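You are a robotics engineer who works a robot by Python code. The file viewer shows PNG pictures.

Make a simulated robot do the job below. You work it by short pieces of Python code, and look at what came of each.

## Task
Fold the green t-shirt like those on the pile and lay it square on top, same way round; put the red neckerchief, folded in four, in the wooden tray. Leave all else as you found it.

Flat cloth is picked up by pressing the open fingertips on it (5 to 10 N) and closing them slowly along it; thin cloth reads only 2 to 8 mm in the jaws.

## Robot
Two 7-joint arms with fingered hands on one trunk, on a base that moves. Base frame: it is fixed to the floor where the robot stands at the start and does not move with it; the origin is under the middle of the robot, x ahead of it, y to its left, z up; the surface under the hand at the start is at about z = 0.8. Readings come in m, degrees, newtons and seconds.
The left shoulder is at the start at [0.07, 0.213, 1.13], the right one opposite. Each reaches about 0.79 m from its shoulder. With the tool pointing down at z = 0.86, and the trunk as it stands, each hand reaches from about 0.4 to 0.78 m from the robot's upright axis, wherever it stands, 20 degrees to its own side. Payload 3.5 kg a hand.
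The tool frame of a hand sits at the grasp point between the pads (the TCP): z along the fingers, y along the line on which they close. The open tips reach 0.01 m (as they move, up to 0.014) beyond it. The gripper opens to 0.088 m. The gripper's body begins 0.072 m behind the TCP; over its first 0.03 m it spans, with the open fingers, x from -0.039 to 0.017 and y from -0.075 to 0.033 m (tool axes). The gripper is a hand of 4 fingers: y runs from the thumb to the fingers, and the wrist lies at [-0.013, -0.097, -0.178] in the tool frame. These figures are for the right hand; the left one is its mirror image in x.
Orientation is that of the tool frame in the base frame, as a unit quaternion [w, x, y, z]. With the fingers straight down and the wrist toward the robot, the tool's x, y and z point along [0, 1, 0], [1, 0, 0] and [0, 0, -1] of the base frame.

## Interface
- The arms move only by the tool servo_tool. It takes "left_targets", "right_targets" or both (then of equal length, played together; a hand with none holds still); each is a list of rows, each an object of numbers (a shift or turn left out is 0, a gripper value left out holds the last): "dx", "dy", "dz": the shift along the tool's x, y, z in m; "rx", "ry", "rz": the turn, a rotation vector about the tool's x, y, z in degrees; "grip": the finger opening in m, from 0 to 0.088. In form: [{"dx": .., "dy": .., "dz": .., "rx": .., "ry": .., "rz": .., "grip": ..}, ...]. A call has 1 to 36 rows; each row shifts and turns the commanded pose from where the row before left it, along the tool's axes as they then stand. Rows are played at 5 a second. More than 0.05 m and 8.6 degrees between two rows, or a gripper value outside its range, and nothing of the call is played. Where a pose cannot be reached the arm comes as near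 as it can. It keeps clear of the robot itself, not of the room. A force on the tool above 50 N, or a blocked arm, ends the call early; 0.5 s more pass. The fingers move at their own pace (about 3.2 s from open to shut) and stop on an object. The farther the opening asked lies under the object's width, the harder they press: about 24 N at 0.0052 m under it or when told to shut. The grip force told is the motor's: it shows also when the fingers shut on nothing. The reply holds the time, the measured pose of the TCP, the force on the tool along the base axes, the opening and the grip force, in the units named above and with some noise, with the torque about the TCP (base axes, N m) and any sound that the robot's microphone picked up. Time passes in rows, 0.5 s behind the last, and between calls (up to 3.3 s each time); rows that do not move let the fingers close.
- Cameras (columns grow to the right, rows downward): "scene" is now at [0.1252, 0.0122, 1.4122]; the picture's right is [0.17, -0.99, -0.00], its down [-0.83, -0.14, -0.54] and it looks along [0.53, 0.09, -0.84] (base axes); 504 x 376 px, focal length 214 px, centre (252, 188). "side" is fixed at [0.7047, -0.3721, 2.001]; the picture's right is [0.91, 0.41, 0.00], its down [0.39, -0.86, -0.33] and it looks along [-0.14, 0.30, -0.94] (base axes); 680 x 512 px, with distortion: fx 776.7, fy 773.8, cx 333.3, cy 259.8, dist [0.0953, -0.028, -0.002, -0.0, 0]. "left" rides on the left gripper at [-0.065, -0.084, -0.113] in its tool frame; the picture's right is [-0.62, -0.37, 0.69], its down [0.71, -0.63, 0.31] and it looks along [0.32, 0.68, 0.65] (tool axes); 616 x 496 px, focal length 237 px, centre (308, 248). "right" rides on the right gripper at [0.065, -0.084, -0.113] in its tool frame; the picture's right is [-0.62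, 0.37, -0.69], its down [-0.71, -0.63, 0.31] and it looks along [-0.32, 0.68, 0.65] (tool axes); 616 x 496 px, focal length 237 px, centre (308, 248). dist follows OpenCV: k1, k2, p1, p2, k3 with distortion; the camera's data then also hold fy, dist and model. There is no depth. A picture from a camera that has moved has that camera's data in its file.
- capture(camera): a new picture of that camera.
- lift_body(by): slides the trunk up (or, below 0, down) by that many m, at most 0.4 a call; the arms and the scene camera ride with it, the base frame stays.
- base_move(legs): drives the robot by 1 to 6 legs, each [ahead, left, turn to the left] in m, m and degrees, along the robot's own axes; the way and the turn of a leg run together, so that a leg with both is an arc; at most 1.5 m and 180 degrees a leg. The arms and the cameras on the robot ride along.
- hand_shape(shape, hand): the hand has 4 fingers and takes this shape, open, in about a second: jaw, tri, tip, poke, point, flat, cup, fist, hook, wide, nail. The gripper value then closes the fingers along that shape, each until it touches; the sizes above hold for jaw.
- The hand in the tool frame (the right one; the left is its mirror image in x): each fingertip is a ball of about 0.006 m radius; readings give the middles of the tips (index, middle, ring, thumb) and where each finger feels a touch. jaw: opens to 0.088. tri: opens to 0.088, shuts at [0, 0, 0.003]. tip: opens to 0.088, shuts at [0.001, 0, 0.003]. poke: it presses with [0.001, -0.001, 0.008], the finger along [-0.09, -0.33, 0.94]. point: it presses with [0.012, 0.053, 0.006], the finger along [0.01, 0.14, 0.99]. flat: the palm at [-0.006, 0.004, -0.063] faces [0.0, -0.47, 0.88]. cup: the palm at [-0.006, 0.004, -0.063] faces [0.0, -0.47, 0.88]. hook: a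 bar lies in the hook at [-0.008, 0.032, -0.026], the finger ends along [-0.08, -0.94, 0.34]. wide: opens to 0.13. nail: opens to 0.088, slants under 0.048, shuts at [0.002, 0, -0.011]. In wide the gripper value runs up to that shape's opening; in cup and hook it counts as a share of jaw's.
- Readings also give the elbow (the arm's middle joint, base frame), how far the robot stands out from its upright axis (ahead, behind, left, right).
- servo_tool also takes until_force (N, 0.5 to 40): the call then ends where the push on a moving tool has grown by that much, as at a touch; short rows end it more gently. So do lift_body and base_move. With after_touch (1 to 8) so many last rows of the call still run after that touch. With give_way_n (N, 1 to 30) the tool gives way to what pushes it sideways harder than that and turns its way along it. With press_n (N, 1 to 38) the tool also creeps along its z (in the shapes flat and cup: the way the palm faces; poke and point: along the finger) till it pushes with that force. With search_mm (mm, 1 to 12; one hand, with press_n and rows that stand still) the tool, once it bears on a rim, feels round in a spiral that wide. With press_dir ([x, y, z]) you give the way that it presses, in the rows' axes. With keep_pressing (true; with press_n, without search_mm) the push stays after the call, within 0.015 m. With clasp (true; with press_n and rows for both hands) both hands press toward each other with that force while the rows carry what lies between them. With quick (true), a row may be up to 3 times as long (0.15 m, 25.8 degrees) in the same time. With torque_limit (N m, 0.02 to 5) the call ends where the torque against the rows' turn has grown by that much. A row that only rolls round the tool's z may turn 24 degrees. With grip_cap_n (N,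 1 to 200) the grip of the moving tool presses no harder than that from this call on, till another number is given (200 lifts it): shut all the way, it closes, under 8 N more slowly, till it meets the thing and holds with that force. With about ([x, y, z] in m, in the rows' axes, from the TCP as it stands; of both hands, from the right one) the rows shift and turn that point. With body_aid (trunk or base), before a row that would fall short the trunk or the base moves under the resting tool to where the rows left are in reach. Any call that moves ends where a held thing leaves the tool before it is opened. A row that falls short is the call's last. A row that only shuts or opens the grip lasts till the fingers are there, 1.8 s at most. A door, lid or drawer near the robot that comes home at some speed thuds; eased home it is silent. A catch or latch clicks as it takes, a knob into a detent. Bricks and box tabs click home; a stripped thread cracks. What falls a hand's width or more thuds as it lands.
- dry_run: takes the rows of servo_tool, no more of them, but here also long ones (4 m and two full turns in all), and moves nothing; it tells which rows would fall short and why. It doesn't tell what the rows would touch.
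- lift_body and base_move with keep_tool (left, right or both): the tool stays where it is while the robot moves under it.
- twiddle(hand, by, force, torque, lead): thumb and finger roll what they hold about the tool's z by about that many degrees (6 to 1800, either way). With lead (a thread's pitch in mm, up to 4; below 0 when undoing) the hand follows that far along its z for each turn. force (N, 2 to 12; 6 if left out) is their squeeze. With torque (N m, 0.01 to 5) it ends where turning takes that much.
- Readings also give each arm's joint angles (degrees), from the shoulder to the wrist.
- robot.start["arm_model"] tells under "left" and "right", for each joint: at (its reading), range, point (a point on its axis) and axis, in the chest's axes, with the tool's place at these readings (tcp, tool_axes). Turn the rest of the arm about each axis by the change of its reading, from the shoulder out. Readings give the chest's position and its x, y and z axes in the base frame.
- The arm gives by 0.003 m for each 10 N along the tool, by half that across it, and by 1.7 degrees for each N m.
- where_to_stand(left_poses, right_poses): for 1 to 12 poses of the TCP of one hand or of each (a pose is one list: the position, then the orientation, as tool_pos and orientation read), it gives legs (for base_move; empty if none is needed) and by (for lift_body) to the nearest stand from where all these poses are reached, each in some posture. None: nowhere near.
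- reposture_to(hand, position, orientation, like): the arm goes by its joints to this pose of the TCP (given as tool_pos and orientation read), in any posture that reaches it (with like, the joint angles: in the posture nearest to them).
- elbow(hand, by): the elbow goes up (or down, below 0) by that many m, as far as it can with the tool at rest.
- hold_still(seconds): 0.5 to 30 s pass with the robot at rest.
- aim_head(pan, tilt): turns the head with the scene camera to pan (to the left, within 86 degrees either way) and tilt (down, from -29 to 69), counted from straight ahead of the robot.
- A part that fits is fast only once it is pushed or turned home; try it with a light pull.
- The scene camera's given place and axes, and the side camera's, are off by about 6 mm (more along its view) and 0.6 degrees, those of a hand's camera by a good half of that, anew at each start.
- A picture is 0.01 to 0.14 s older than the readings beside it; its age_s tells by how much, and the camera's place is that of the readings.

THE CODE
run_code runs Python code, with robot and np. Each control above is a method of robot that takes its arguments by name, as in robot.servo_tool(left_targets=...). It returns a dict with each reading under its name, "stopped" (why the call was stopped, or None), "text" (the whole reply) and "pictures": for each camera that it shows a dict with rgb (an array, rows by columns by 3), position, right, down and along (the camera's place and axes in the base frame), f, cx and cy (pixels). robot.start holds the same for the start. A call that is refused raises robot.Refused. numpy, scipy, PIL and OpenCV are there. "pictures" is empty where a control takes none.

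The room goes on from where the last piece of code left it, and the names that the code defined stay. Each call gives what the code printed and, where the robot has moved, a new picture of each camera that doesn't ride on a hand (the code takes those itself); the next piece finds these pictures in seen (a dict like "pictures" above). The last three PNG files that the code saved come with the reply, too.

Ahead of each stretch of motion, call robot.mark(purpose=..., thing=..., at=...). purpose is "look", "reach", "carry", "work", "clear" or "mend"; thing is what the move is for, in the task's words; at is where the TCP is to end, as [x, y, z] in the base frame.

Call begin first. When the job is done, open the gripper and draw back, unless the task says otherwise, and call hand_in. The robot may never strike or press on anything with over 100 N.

Request:
begin()

```text
The code runs in /workdir/runs/start0.
time: 0.0
left_tool_pos: [0.4419, 0.2054, 1.0121]
left_orientation: [-0.001, 0.71, 0.705, -0.003]
left_ft_force: [0.0, 0.0, 0.0]
left_torque: [0.0, 0.0, 0.0]
left_finger_gap: 0.0877
left_grasp_force: 0.1
left_shape: jaw
left_fingertips: [[-0.005, 0.0497, 0.0017], [0.0083, 0.0493, 0.0031], [0.0224, 0.0496, -0.0002], [-0.0003, -0.0496, 0.0009]]
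left_joint angles: [151.6, 44.2, 44.9, 133.7, 58.0, 4.8, -9.1]
left_elbow: [0.195, 0.4042, 1.3189]
right_tool_pos: [0.4728, -0.2075, 1.0239]
right_orientation: [0.002, 0.709, 0.705, 0.001]
right_ft_force: [0.0, 0.0, 0.0]
right_torque: [0.0, 0.0, 0.0]
right_finger_gap: 0.0877
right_grasp_force: 0.1
right_shape: jaw
right_fingertips: [[0.0057, 0.0491, 0.0021], [-0.0093, 0.0498, 0.0027], [-0.0226, 0.0501, 0.0001], [-0.0003, -0.0494, 0.0013]]
right_joint angles: [151.1, 40.8, 42.9, 126.3, 54.9, 2.7, -12.6]
right_elbow: [0.2029, -0.3909, 1.3261]
trunk travel left (down, up): [-0.693, 0.147]
robot x, y, heading: [0.0016, -0.0026, -0.3]
stands out: [0.54, 0.26, 0.48, 0.47]
chest position: [0.0029, 0.0001, 1.1298]
chest axes: [[1.0, 0.0, -0.0025], [0.0, 1.0, 0.0], [0.0025, 0.0, 1.0]]
head pan, tilt: [9.6, 57.5]
at 0 s; pictures: scene, side
```

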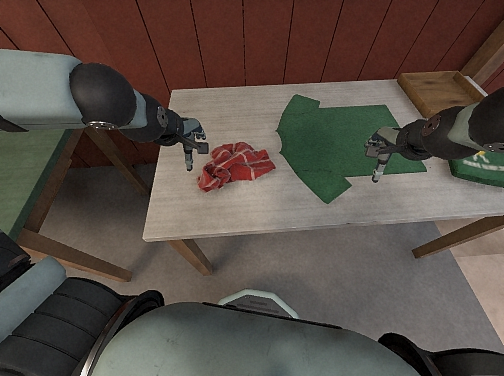

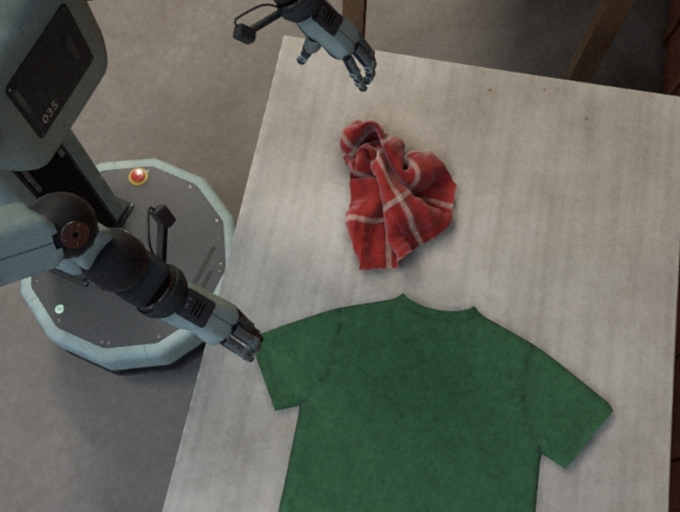

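```python
from PIL import Image
import cv2, json
def save(p,name,scale=1):
    im=Image.fromarray(p['rgb'])
    if scale!=1: im=im.resize((int(im.width*scale),int(im.height*scale)),Image.LANCZOS)
    im.save(name)
print(robot.start.keys())
for k,v in robot.start['pictures'].items():
    print(k,{a:(b if a!='rgb' else b.shape) for a,b in v.items()})
print(robot.start['arm_model'])
P={}
for c in ['scene','left','right']:
    r=robot.capture(camera=c)
    P[c]=r['pictures'][c]
    print(c,{a:(b if a!='rgb' else b.shape) for a,b in P[c].items()})
save(P['scene'],'a.png',3);save(P['left'],'b.png',1.5);save(P['right'],'c.png',1.5)
```

```text
dict_keys(['stopped', 'text', 'time', 'left_tool_pos', 'left_orientation', 'left_ft_force', 'left_torque', 'left_finger_gap', 'left_grasp_force', 'left_shape', 'left_fingertips', 'left_joint angles', 'left_elbow', 'right_tool_pos', 'right_orientation', 'right_ft_force', 'right_torque', 'right_finger_gap', 'right_grasp_force', 'right_shape', 'right_fingertips', 'right_joint angles', 'right_elbow', 'trunk travel left (down, up)', 'robot x, y, heading', 'stands out', 'chest position', 'chest axes', 'head pan, tilt', 'pictures', 'arm_model'])
scene {'position': array([0.1252, 0.0122, 1.4122]), 'right': array([ 1.668e-01, -9.860e-01, -4.000e-04]), 'down': array([-0.8326, -0.1407, -0.5358]), 'along': array([ 0.5282,  0.0897, -0.8444]), 'f': 214.1, 'cx': 252.0, 'cy': 188.0, 'age_s': 0.041, 'rgb': (376, 504, 3)}
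right {'position': array([ 0.3888, -0.1419,  1.1359]), 'right': array([ 0.3643, -0.62  ,  0.6949]), 'down': array([-0.6295, -0.7139, -0.3069]), 'along': array([ 0.6863, -0.3256, -0.6503]), 'f': 237.1, 'cx': 308.0, 'cy': 248.0, 'age_s': 0.024, 'rgb': (496, 616, 3)}
left {'position': array([0.3588, 0.1406, 1.1261]), 'right': array([-0.3733, -0.6198, -0.6902]), 'down': array([-0.6286,  0.7162, -0.3032]), 'along': array([ 0.6823,  0.3207, -0.657 ]), 'f': 237.1, 'cx': 308.0, 'cy': 248.0, 'age_s': 0.045, 'rgb': (496, 616, 3)}
side {'position': array([ 0.7047, -0.3721,  2.001 ]), 'right': array([0.912 , 0.4103, 0.    ]), 'down': array([ 0.3872, -0.8608, -0.3304]), 'along': array([-0.1355,  0.3013, -0.9439]), 'f': 776.7, 'cx': 333.3, 'cy': 259.8, 'fy': 773.8, 'dist': array([ 0.0953, -0.028 , -0.002 , -0.    ,  0.    ]), 'model': 'radial', 'age_s': 0.096, 'rgb': (512, 680, 3)}
{'left': {'at': [151.61, 44.16, 44.93, 133.74, 57.97, 4.85, -9.13], 'range': [[-66.0, 170.0], [-23.0, 147.0], [-147.0, 147.0], [2.0, 144.0], [-84.0, 84.0], [-115.0, 115.0], [-172.0, 172.0]], 'point': [[0.0671, 0.1454, 0.0003], [0.0671, 0.2128, 0.0003], [0.0972, 0.2745, 0.0563], [0.1921, 0.4037, 0.1897], [0.3014, 0.2203, 0.1238], [0.34, 0.219, 0.0627], [0.3731, 0.2186, 0.0187]], 'axis': [[0.0, -1.0, 0.0], [-0.881, 0.0, 0.4732], [-0.3395, -0.6966, -0.6321], [0.3888, 0.5079, -0.7686], [0.8374, 0.153, 0.5247], [0.1194, -0.988, 0.0975], [-0.6022, 0.006, 0.7983]], 'slides': [False, False, False, False, False, False, False], 'tcp': [0.4369, 0.2053, -0.1151], 'tool_axes': [[0.0073, 1.0, -0.002], [1.0, -0.0073, 0.0005], [0.0005, -0.002, -1.0]]}, 'right': {'at': [151.11, 40.8, 42.86, 126.28, 54.94, 2.67, -12.65], 'range': [[-66.0, 170.0], [-23.0, 147.0], [-147.0, 147.0], [2.0, 144.0], [-84.0, 84.0], [-115.0, 115.0],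 [-172.0, 172.0]], 'point': [[0.0671, -0.1454, 0.0003], [0.0671, -0.2129, 0.0003], [0.0994, -0.2708, 0.0591], [0.1994, -0.3909, 0.1972], [0.3278, -0.2196, 0.133], [0.3691, -0.2192, 0.0737], [0.4027, -0.2194, 0.03]], 'axis': [[0.0, -1.0, 0.0], [0.8767, 0.0, -0.481], [0.3641, -0.6535, 0.6636], [-0.366, 0.5549, 0.7471], [-0.8003, 0.2221, -0.557], [-0.1785, -0.975, -0.1323], [0.6092, -0.0039, -0.793]], 'slides': [False, False, False, False, False, False, False], 'tcp': [0.4677, -0.2073, -0.1033], 'tool_axes': [[0.005, 1.0, -0.0011], [0.9999, -0.005, 0.0092], [0.0092, -0.0012, -1.0]]}}
scene {'position': array([0.1252, 0.0122, 1.4122]), 'right': array([ 1.668e-01, -9.860e-01, -4.000e-04]), 'down': array([-0.8326, -0.1407, -0.5358]), 'along': array([ 0.5282,  0.0897, -0.8444]), 'f': 214.1, 'cx': 252.0, 'cy': 188.0, 'age_s': 0.041, 'rgb': (376, 504, 3)}
left {'position': array([0.3588, 0.1406, 1.1261]), 'right': array([-0.3733, -0.6198, -0.6902]), 'down': array([-0.6286,  0.7162, -0.3032]), 'along': array([ 0.6823,  0.3207, -0.657 ]), 'f': 237.1, 'cx': 308.0, 'cy': 248.0, 'age_s': 0.045, 'rgb': (496, 616, 3)}
right {'position': array([ 0.3888, -0.1419,  1.1359]), 'right': array([ 0.3643, -0.62  ,  0.6949]), 'down': array([-0.6295, -0.7139, -0.3069]), 'along': array([ 0.6863, -0.3256, -0.6503]), 'f': 237.1, 'cx': 308.0, 'cy': 248.0, 'age_s': 0.024, 'rgb': (496, 616, 3)}
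at 0 s; pictures: a.png, b.png, c.png
```

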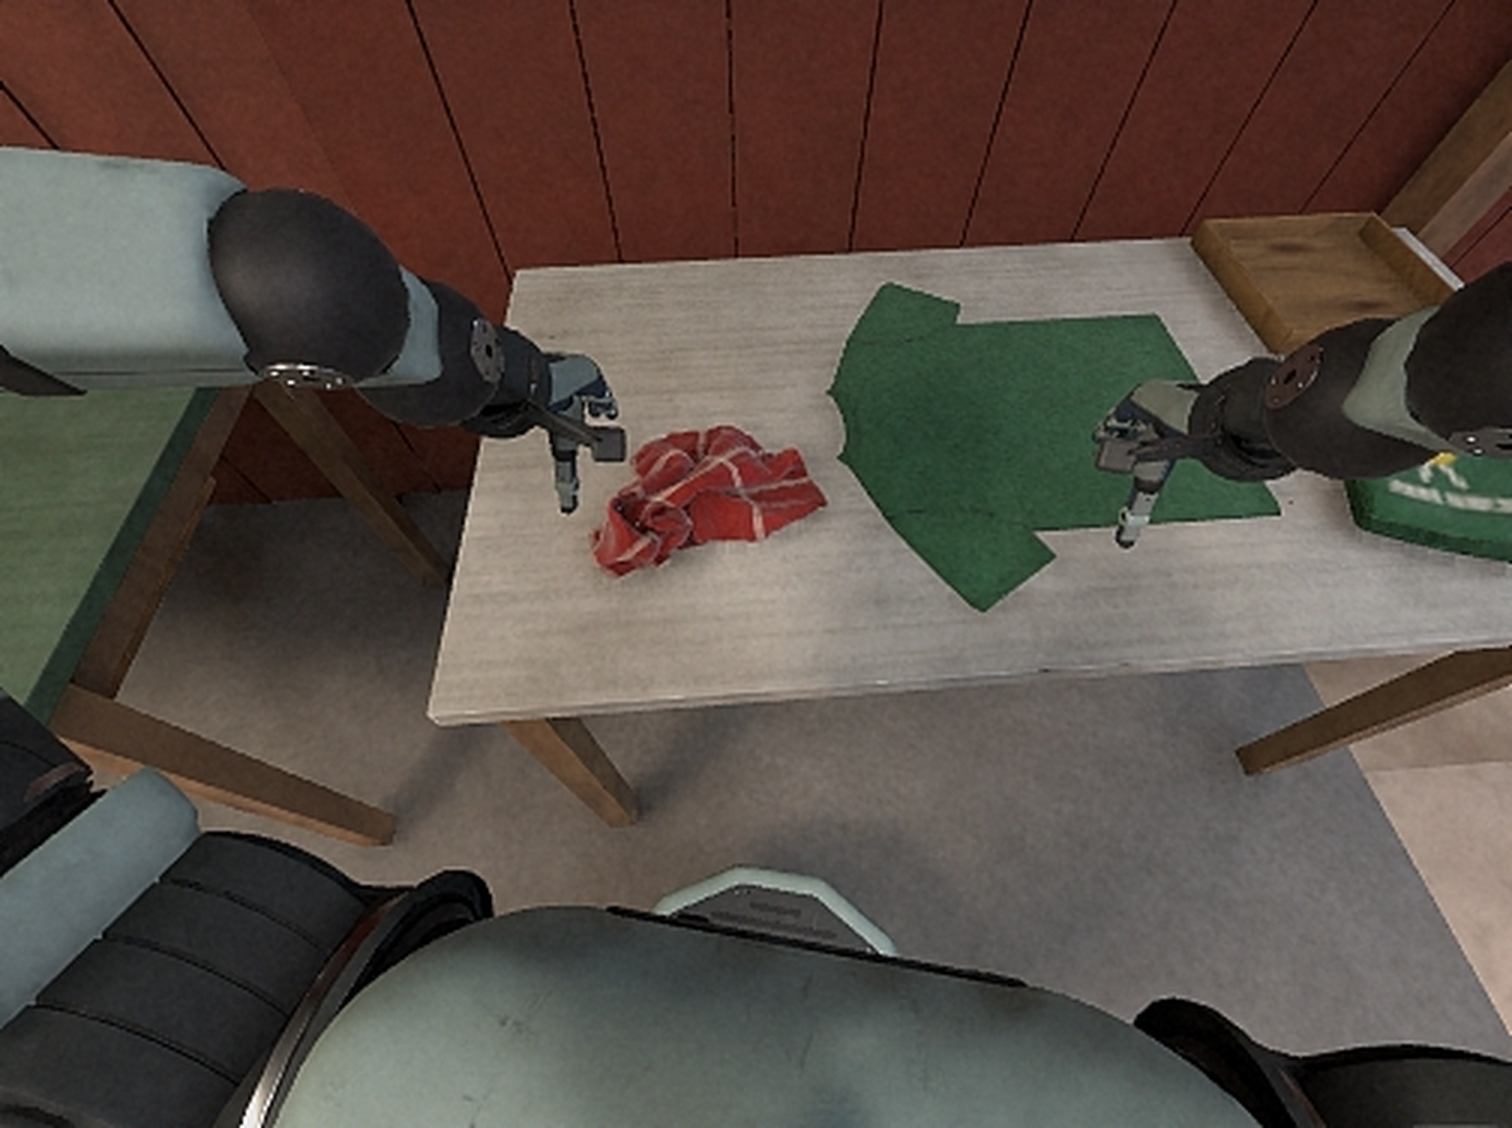

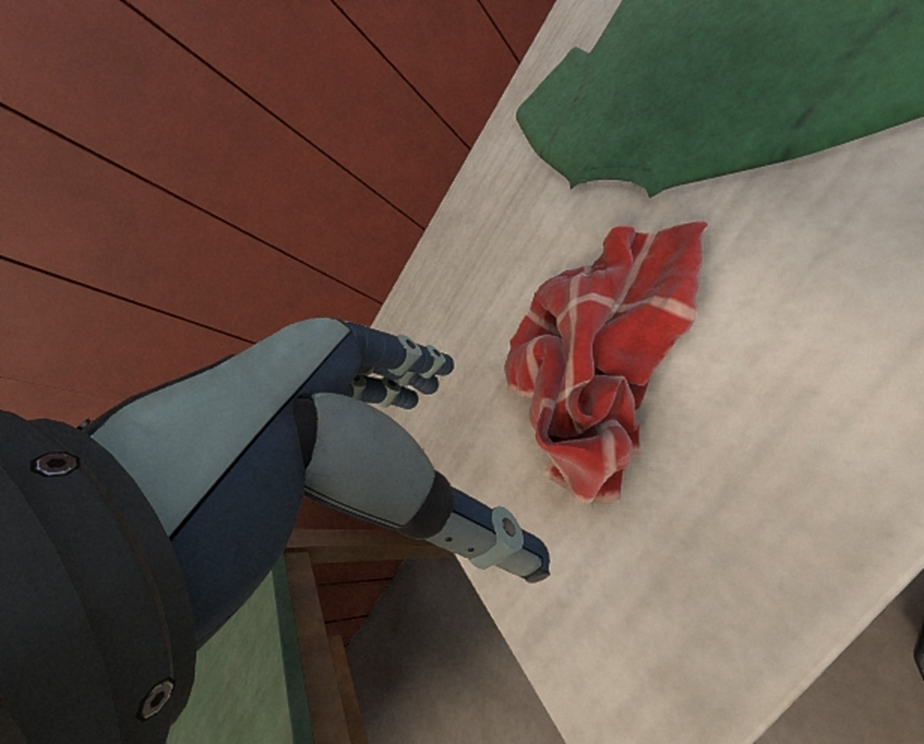

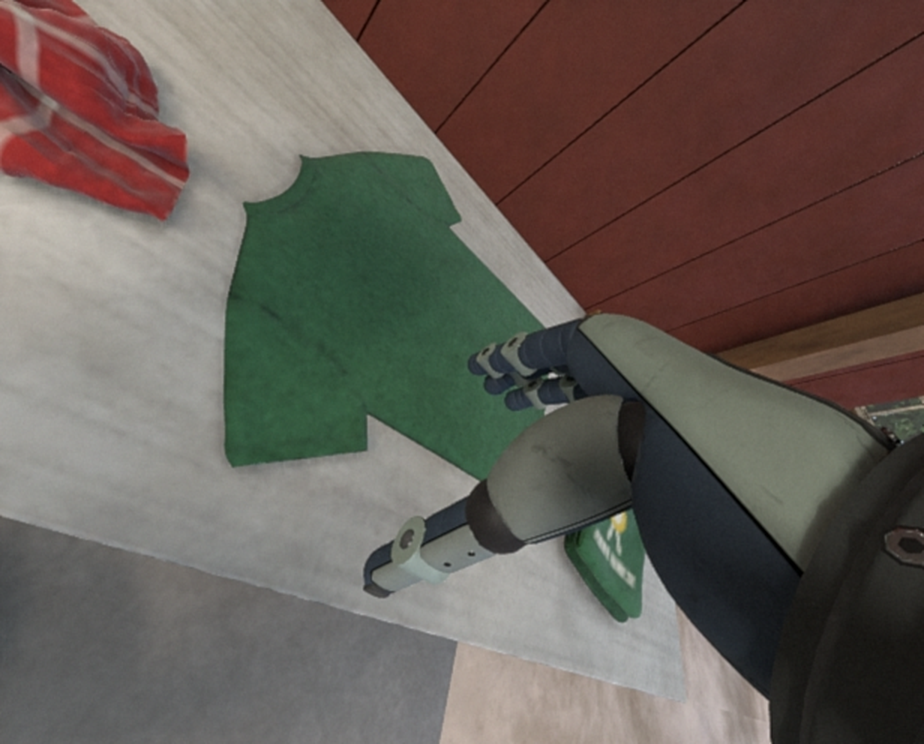

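```python
from scipy.spatial.transform import Rotation as Rot
def ray(p,u,v):
    if 'dist' in p:
        K=np.array([[p['f'],0,p['cx']],[0,p['fy'],p['cy']],[0,0,1]])
        x,y=cv2.undistortPoints(np.array([[[u,v]]],float),K,np.array(p['dist']))[0,0]
    else: x=(u-p['cx'])/p['f']; y=(v-p['cy'])/p['f']
    d=x*p['right']+y*p['down']+p['along']; return np.array(p['position']),d/np.linalg.norm(d)
def onz(p,u,v,z):
    o,d=ray(p,u,v); return o+d*(z-o[2])/d[2]
def proj(p,X):
    X=np.asarray(X,float)-p['position']
    zc=X@p['along']; x=X@p['right']/zc; y=X@p['down']/zc
    fy=p.get('fy',p['f'])
    if 'dist' in p:
        k1,k2,p1,p2,k3=p['dist']; r2=x*x+y*y; s=1+k1*r2+k2*r2**2+k3*r2**3
        x,y=x*s+2*p1*x*y+p2*(r2+2*x*x), y*s+p1*(r2+2*y*y)+2*p2*x*y
    u=x*p['f']+p['cx']; v=y*fy+p['cy']
    return np.where(zc>0,u,-1e4),np.where(zc>0,v,-1e4)
def tri(obs):
    A=np.zeros((3,3));b=np.zeros(3);rs=[]
    for p,u,v in obs:
        o,d=ray(p,u,v);M=np.eye(3)-np.outer(d,d);A+=M;b+=M@o;rs.append((o,M))
    X=np.linalg.solve(A,b); return X,[round(float(np.linalg.norm(M@(X-o))),4) for o,M in rs]
def ortho(p,name,z=0.8,xr=(0.2,1.1),yr=(-1.1,0.5),res=0.00125,grid=0.1,pts=None):
    xs=np.arange(xr[1],xr[0],-res); ys=np.arange(yr[1],yr[0],-res)
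    Y,X=np.meshgrid(ys,xs); W=np.stack([X,Y,np.full_like(X,z)],-1)
    u,v=proj(p,W)
    im=cv2.remap(p['rgb'],u.astype(np.float32),v.astype(np.float32),cv2.INTER_CUBIC)
    raw=im.copy()
    if grid:
        ov=im.copy()
        for x in np.arange(np.ceil(xr[0]/grid-1e-6)*grid,xr[1]+1e-6,grid):
            r=int(round((xr[1]-x)/res)); cv2.line(ov,(0,r),(im.shape[1],r),(255,255,0),1)
        for y in np.arange(np.ceil(yr[0]/grid-1e-6)*grid,yr[1]+1e-6,grid):
            c=int(round((yr[1]-y)/res)); cv2.line(ov,(c,0),(c,im.shape[0]),(255,255,0),1)
        im=cv2.addWeighted(im,0.72,ov,0.28,0)
        for x in np.arange(np.ceil(xr[0]/grid-1e-6)*grid,xr[1]+1e-6,grid):
            r=int(round((xr[1]-x)/res)); cv2.putText(im,'%.2f'%x,(2,r-2),0,0.42,(255,255,0),1)
        for y in np.arange(np.ceil(yr[0]/grid-1e-6)*grid,yr[1]+1e-6,grid):
            c=int(round((yr[1]-y)/res)); cv2.putText(im,'%.2f'%y,(c+2,12),0,0.42,(255,255,0),1)
    if pts is not None:
        for q in pts: cv2.circle(im,(int((yr[1]-q[1])/res),int((xr[1]-q[0])/res)),4,(0,255,255),1)
    if name: Image.fromarray(im).save(name)
    return raw
S0=robot.start['pictures']
robot.mark(purpose='look',thing='pile of t-shirts and wooden tray',at=[0.473,-0.208,1.024])
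r=robot.aim_head(pan=-48,tilt=45)
S1=robot.capture(camera='scene')['pictures']['scene']
save(S1,'a.png',3)
ortho(S0['scene'],'b.png');ortho(S0['side'],'c.png')
```

```text
at 2 s; pictures: scene, side, a.png, b.png, c.png
```

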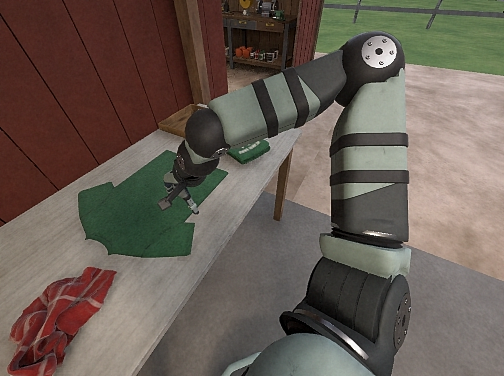

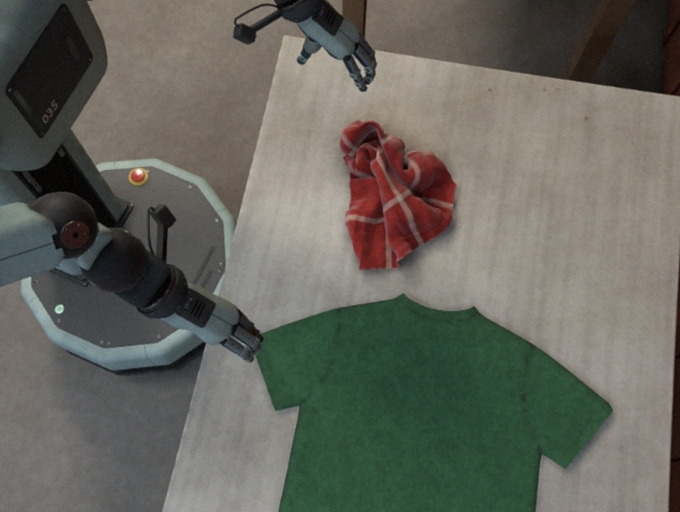

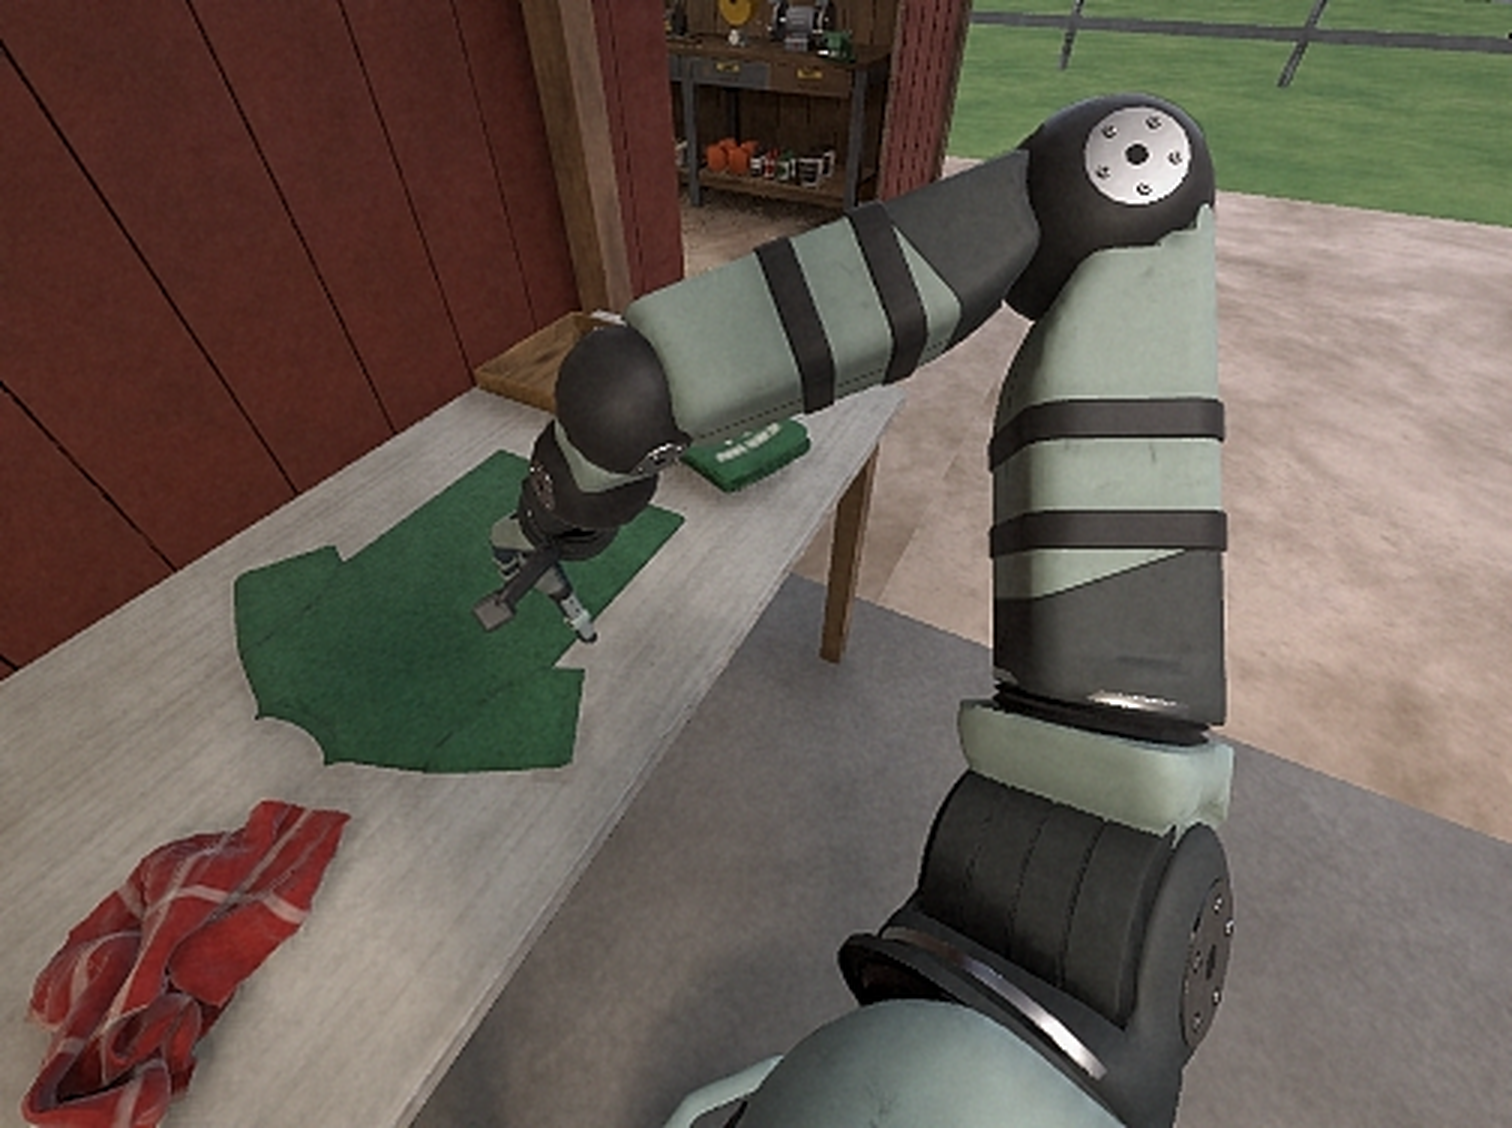

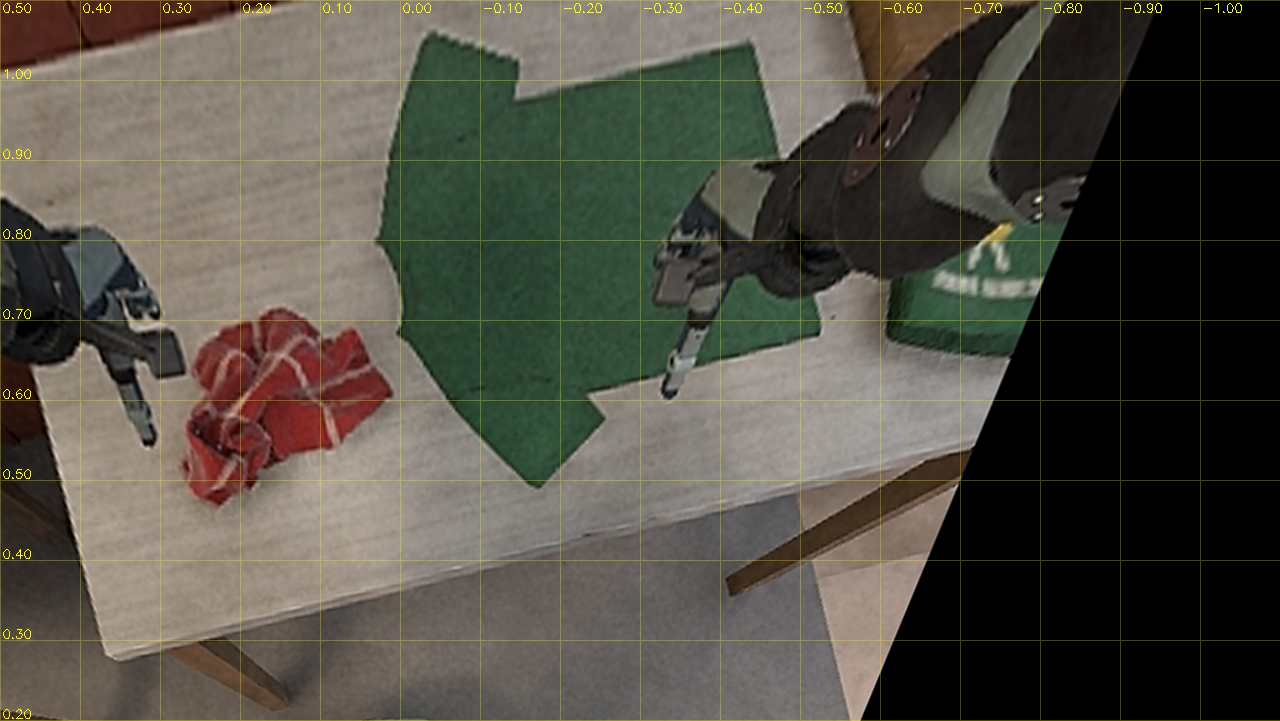

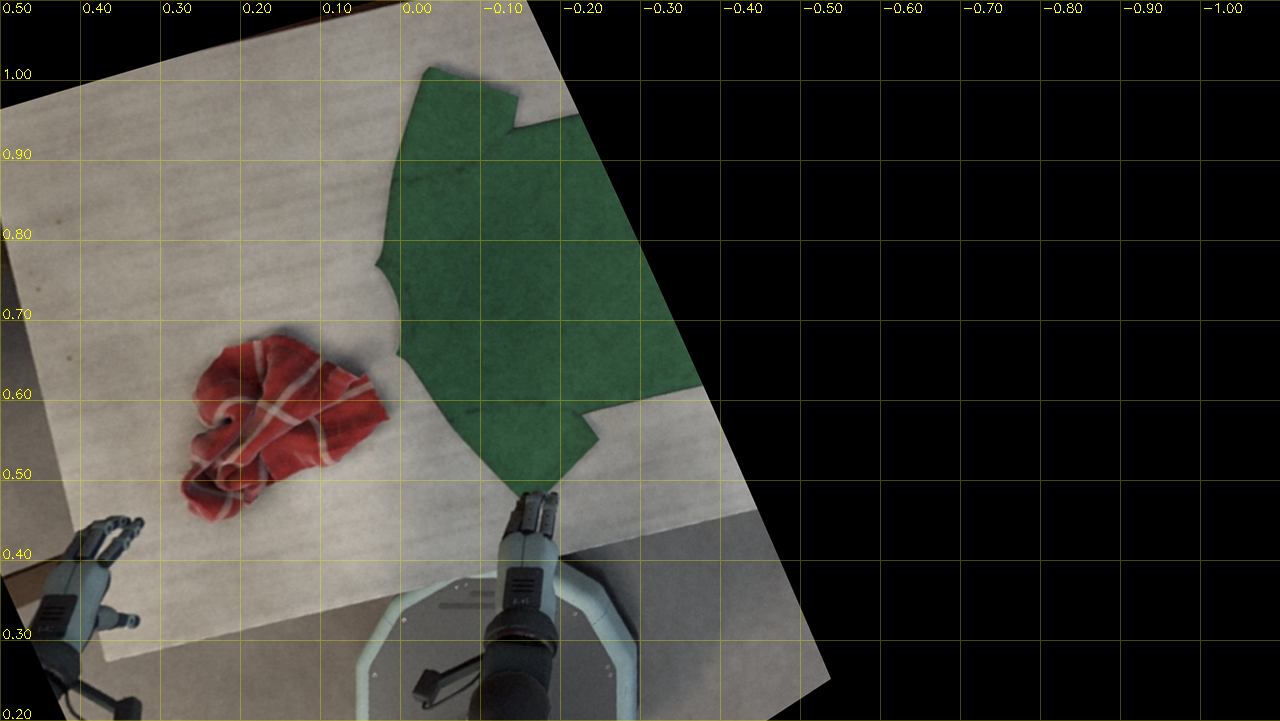

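```python
def s(u,v,k): return ((u+0.5)/k-0.5,(v+0.5)/k-0.5)
F={'ncol':[(404,294),(838,458),(325,765),(650,197),(245,203)],
'fcol':[(475,307),(828,392),(256,717),(571,188),(301,155)],
'fsl':[(566,467),(960,304),(335,546),(577,47),(461,220)],
'fpit':[(542,454),(957,323),(342,561),(590,53),(450,226)],
'npit':[(299,406),(1034,532),(553,666),None,(367,414)],
'nsl':[(275,410),(1056,556),(584,670),None,(367,450)]}
cams=[(S0['side'],1),(S0['scene'],3),(S1,3),(P['left'],1.5),(P['right'],1.5)]
for k,v in F.items():
    obs=[(c,)+s(*q,kk) for (c,kk),q in zip(cams,v) if q]
    print(k,*tri(obs))
    print('    ',[tuple(np.round(onz(*o,0.82)[:2],3)) for o in obs])
ortho(S1,'a.png',z=0.82,xr=(0.3,1.4),yr=(-1.2,0.5))
ortho(P['right'],'b.png',z=0.82,xr=(0.3,1.4),yr=(-1.2,0.5))
ortho(S0['scene'],'c.png',z=0.82,xr=(0.3,1.4),yr=(-1.2,0.5))
```

```text
ncol [0.66333566 0.00128463 0.80481774] [0.0033, 0.0114, 0.0054, 0.0096, 0.0031]
     [(np.float64(0.661), np.float64(-0.002)), (np.float64(0.665), np.float64(0.003)), (np.float64(0.651), np.float64(-0.005)), (np.float64(0.638), np.float64(0.014)), (np.float64(0.648), np.float64(-0.008))]
fcol [0.77458467 0.02676438 0.80727323] [0.0035, 0.0113, 0.0048, 0.01, 0.0031]
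     [(np.float64(0.771), np.float64(0.024)), (np.float64(0.777), np.float64(0.028)), (np.float64(0.764), np.float64(0.021)), (np.float64(0.744), np.float64(0.037)), (np.float64(0.757), np.float64(0.017))]
fsl [ 0.98046353 -0.14904167  0.81251105] [0.0034, 0.0151, 0.0051, 0.014, 0.0039]
     [(np.float64(0.976), np.float64(-0.149)), (np.float64(0.994), np.float64(-0.143)), (np.float64(0.973), np.float64(-0.153)), (np.float64(0.936), np.float64(-0.131)), (np.float64(0.967), np.float64(-0.153))]
fpit [ 0.94422995 -0.14443532  0.80909075] [0.0036, 0.0125, 0.0053, 0.014, 0.0038]
     [(np.float64(0.938), np.float64(-0.146)), (np.float64(0.949), np.float64(-0.139)), (np.float64(0.937), np.float64(-0.146)), (np.float64(0.897), np.float64(-0.123)), (np.float64(0.926), np.float64(-0.148))]
npit [ 0.58339416 -0.23022554  0.81911596] [0.0007, 0.0087, 0.0047, 0.0067]
     [(np.float64(0.584), np.float64(-0.23)), (np.float64(0.591), np.float64(-0.226)), (np.float64(0.582), np.float64(-0.235)), (np.float64(0.575), np.float64(-0.23))]
nsl [ 0.55265466 -0.25103179  0.82099983] [0.0014, 0.0088, 0.0047, 0.0062]
     [(np.float64(0.554), np.float64(-0.25)), (np.float64(0.562), np.float64(-0.248)), (np.float64(0.551), np.float64(-0.255)), (np.float64(0.547), np.float64(-0.252))]
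at 2 s; pictures: a.png, b.png, c.png
```

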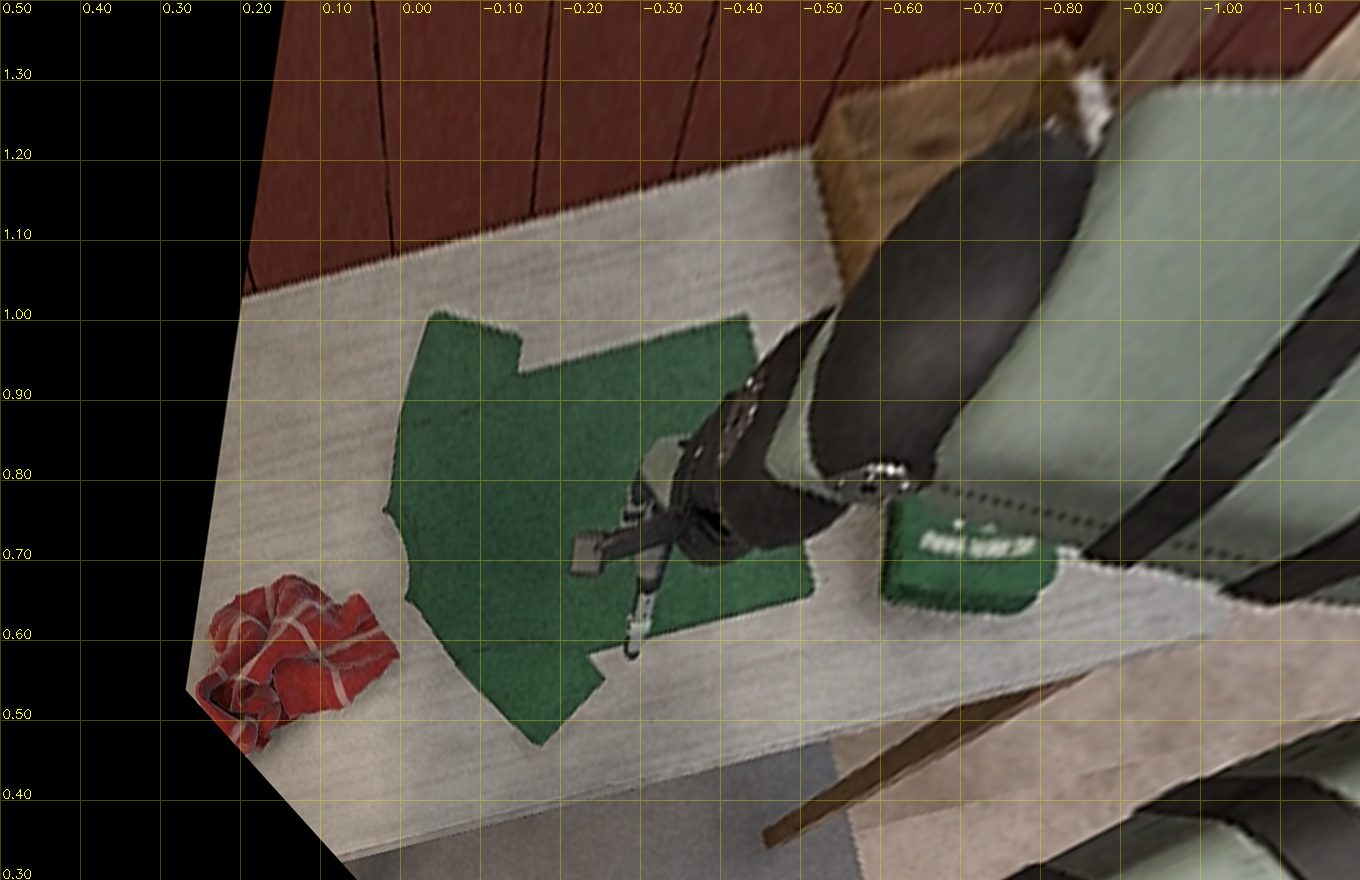

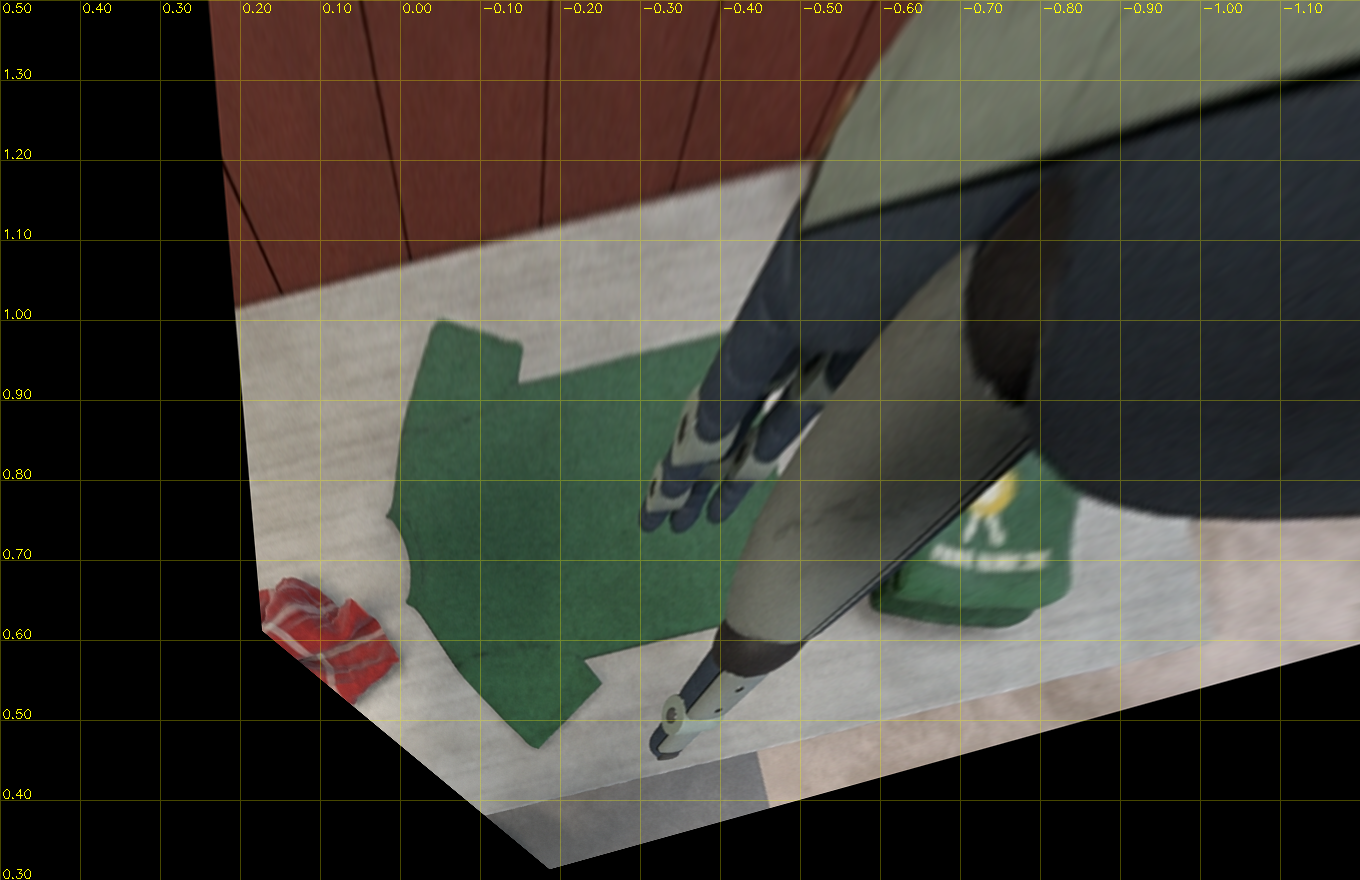

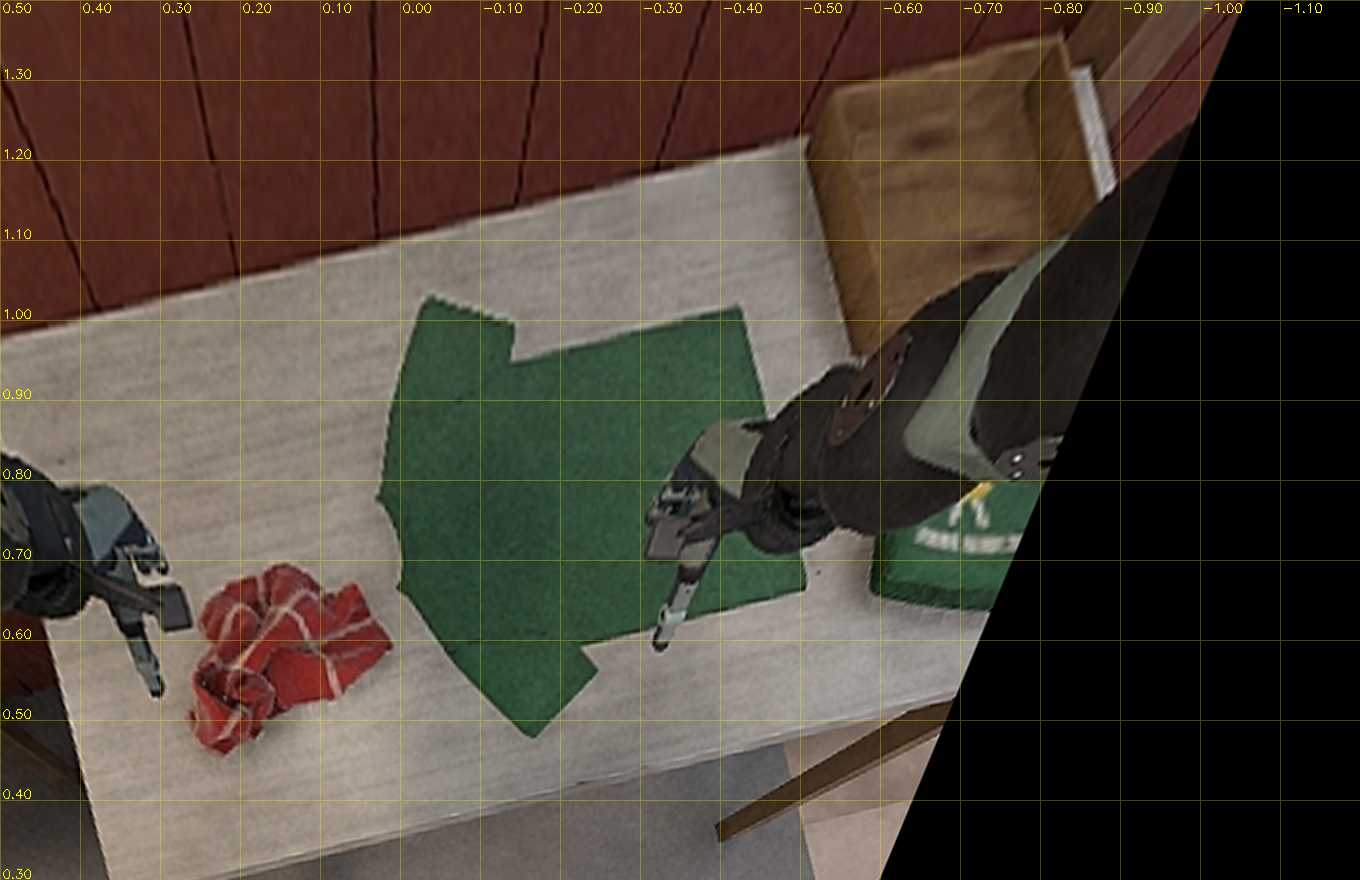

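```python
sd=robot.capture(camera='side')['pictures']['side']
k=3
im=cv2.resize(sd['rgb'][:400,:330],None,fx=k,fy=k,interpolation=cv2.INTER_CUBIC)
im=np.clip(255*(im/255.)**0.6,0,255).astype(np.uint8)
for x,col in [(0,(255,0,0)),(0.1,(255,255,0)),(0.15,(0,255,255))]:
    for z in np.arange(0.1,1.31,0.1):
        u,v=proj(sd,[x,0,z]); c=(int(u*k),int(v*k))
        cv2.circle(im,c,3,col,-1); cv2.putText(im,'%.1f'%z,c,0,0.45,col,1)
Image.fromarray(im).save('a.png')
print(r['text'])
```

```text
time: 1.7
left_tool_pos: [0.4421, 0.2052, 1.0125]
left_orientation: [-0.001, 0.71, 0.705, -0.003]
left_ft_force: [0.1, 0.1, 0.0]
left_torque: [-0.01, 0.0, 0.0]
left_finger_gap: 0.0877
left_grasp_force: 0.0
left_shape: jaw
left_fingertips: [[-0.005, 0.0497, 0.0017], [0.0083, 0.0493, 0.0031], [0.0224, 0.0496, -0.0002], [-0.0003, -0.0496, 0.0009]]
left_joint angles: [151.6, 44.1, 45.0, 133.6, 58.0, 4.7, -9.2]
left_elbow: [0.195, 0.4042, 1.3189]
right_tool_pos: [0.473, -0.2076, 1.0243]
right_orientation: [0.002, 0.709, 0.705, 0.001]
right_ft_force: [-0.1, -0.1, -0.1]
right_torque: [0.02, -0.03, 0.0]
right_finger_gap: 0.0877
right_grasp_force: 0.1
right_shape: jaw
right_fingertips: [[0.0057, 0.0491, 0.0021], [-0.0093, 0.0498, 0.0027], [-0.0226, 0.0501, 0.0001], [-0.0003, -0.0494, 0.0013]]
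right_joint angles: [151.1, 40.8, 42.9, 126.2, 55.0, 2.5, -12.7]
right_elbow: [0.2029, -0.3909, 1.3261]
trunk travel left (down, up): [-0.693, 0.147]
robot x, y, heading: [0.0016, -0.0026, -0.3]
stands out: [0.54, 0.26, 0.48, 0.47]
chest position: [0.0029, -0.0, 1.1298]
chest axes: [[1.0, 0.0, -0.0025], [0.0, 1.0, 0.0], [0.0025, 0.0, 1.0]]
head pan, tilt: [-48.0, 45.0]
at 2 s; pictures: a.png
```

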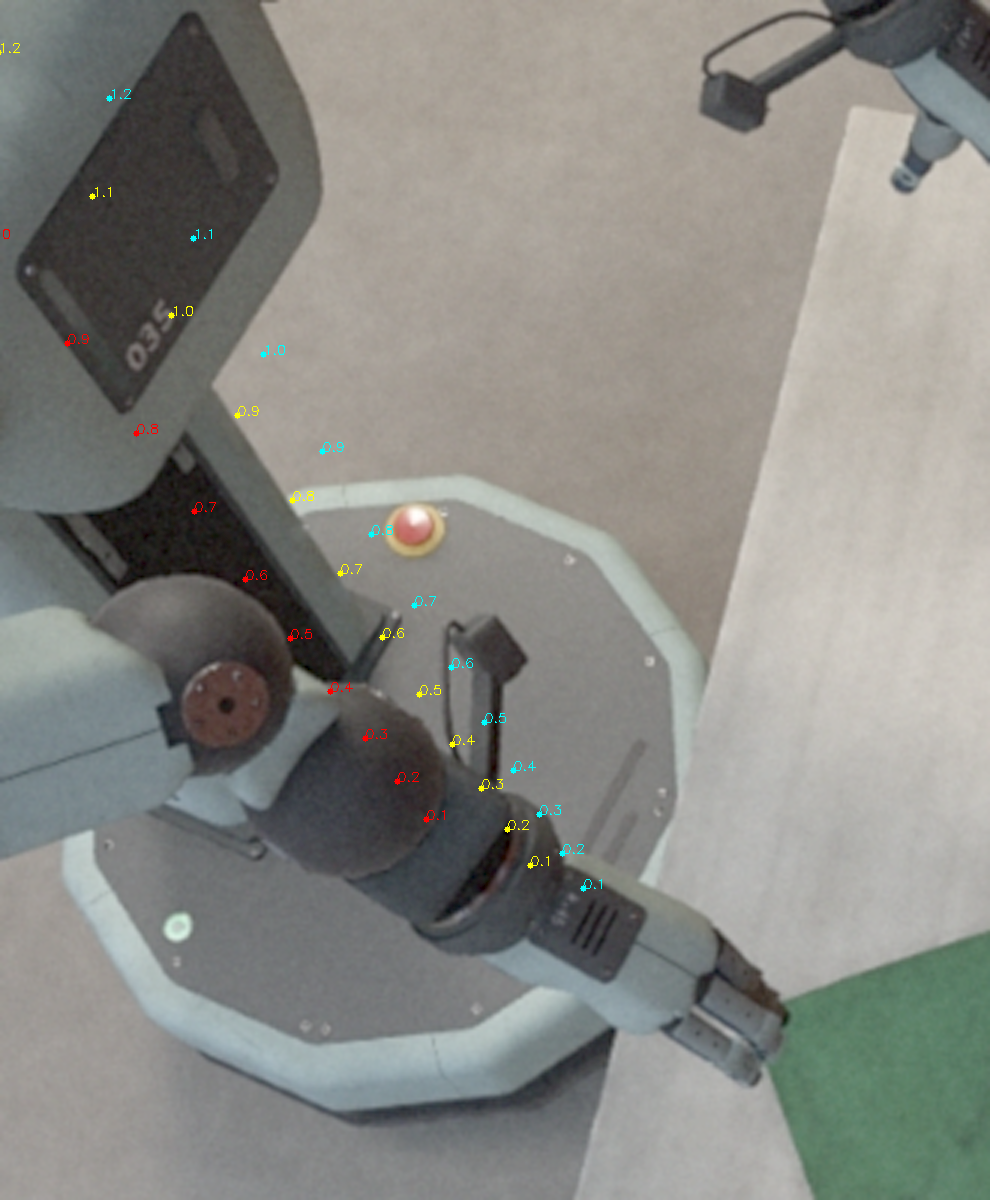

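```python
st=r
def q2R(q): return Rot.from_quat([q[1],q[2],q[3],q[0]]).as_matrix()
def R2q(R):
    q=Rot.from_matrix(R).as_quat(); return [float(q[3]),float(q[0]),float(q[1]),float(q[2])]
R0=np.array([[0,1,0],[1,0,0],[0,0,-1.]])
def Rz(a): return Rot.from_euler('z',a,degrees=True).as_matrix()
def down(h,pitch=0,roll=0):
    # heading h of the tool's y; pitch>0: fingers point ahead; roll about the closing line
    return Rz(h)@Rot.from_euler('y',-pitch,degrees=True).as_matrix()@Rot.from_euler('x',roll,degrees=True).as_matrix()@R0
def pose(hand,s=None):
    s=s or st
    return np.array(s[hand+'_tool_pos']),q2R(s[hand+'_orientation'])
def mkrows(p0,Rm,poses):
    rows=[]
    for q in poses:
        p,R=np.array(q[0],float),q[1]
        d=Rm.T@(p-p0); w=Rot.from_matrix(Rm.T@R).as_rotvec(degrees=True)
        row=dict(dx=float(d[0]),dy=float(d[1]),dz=float(d[2]),rx=float(w[0]),ry=float(w[1]),rz=float(w[2]))
        if len(q)>2 and q[2] is not None: row['grip']=float(q[2])
        rows.append(row); p0,Rm=p,R
    return rows
def dry(hand,poses):
    return robot.dry_run(**{hand+'_targets':mkrows(*pose(hand),poses)})
for x in [0.3,0.34,0.38,0.68,0.71,0.74]:
    d=dry('right',[([x,-0.17,0.825],down(0))]); print(x,d['text'])
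print(d.keys())
```

```text
0.3 right hand would fall short: row 1 (row 1: joint 4 at its end (1 is at the shoulder); short by 0.162 m and 0.0 degrees; the last pose is in reach with the trunk moved by 0.1 m; with body_aid the robot looks for a place from which the rows are in reach)
right fingertips at the last pose, as now bent (base frame): [[0.348, -0.165, 0.823], [0.349, -0.179, 0.822], [0.349, -0.193, 0.825], [0.249, -0.17, 0.824]]
0.34 right hand would fall short: row 1 (row 1: joint 4 at its end (1 is at the shoulder); short by 0.11 m and 0.0 degrees; the last pose is in reach with the trunk moved by 0.05 m; with body_aid the robot looks for a place from which the rows are in reach)
right fingertips at the last pose, as now bent (base frame): [[0.388, -0.165, 0.823], [0.389, -0.179, 0.822], [0.389, -0.193, 0.825], [0.289, -0.17, 0.824]]
0.38 every row is in reach
right fingertips at the last pose, as now bent (base frame): [[0.428, -0.165, 0.823], [0.429, -0.179, 0.822], [0.429, -0.193, 0.825], [0.329, -0.17, 0.824]]
0.68 every row is in reach
right fingertips at the last pose, as now bent (base frame): [[0.728, -0.164, 0.823], [0.729, -0.178, 0.822], [0.729, -0.192, 0.825], [0.629, -0.169, 0.824]]
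0.71 every row is in reach
right fingertips at the last pose, as now bent (base frame): [[0.758, -0.164, 0.824], [0.759, -0.178, 0.823], [0.759, -0.192, 0.826], [0.659, -0.169, 0.824]]
0.74 every row is in reach
right fingertips at the last pose, as now bent (base frame): [[0.788, -0.164, 0.823], [0.789, -0.178, 0.822], [0.789, -0.192, 0.825], [0.689, -0.169, 0.824]]
dict_keys(['stopped', 'text', 'every row is in reach', 'right fingertips at the last pose, as now bent (base frame)', 'pictures'])
at 2 s; pictures: scene, side
```

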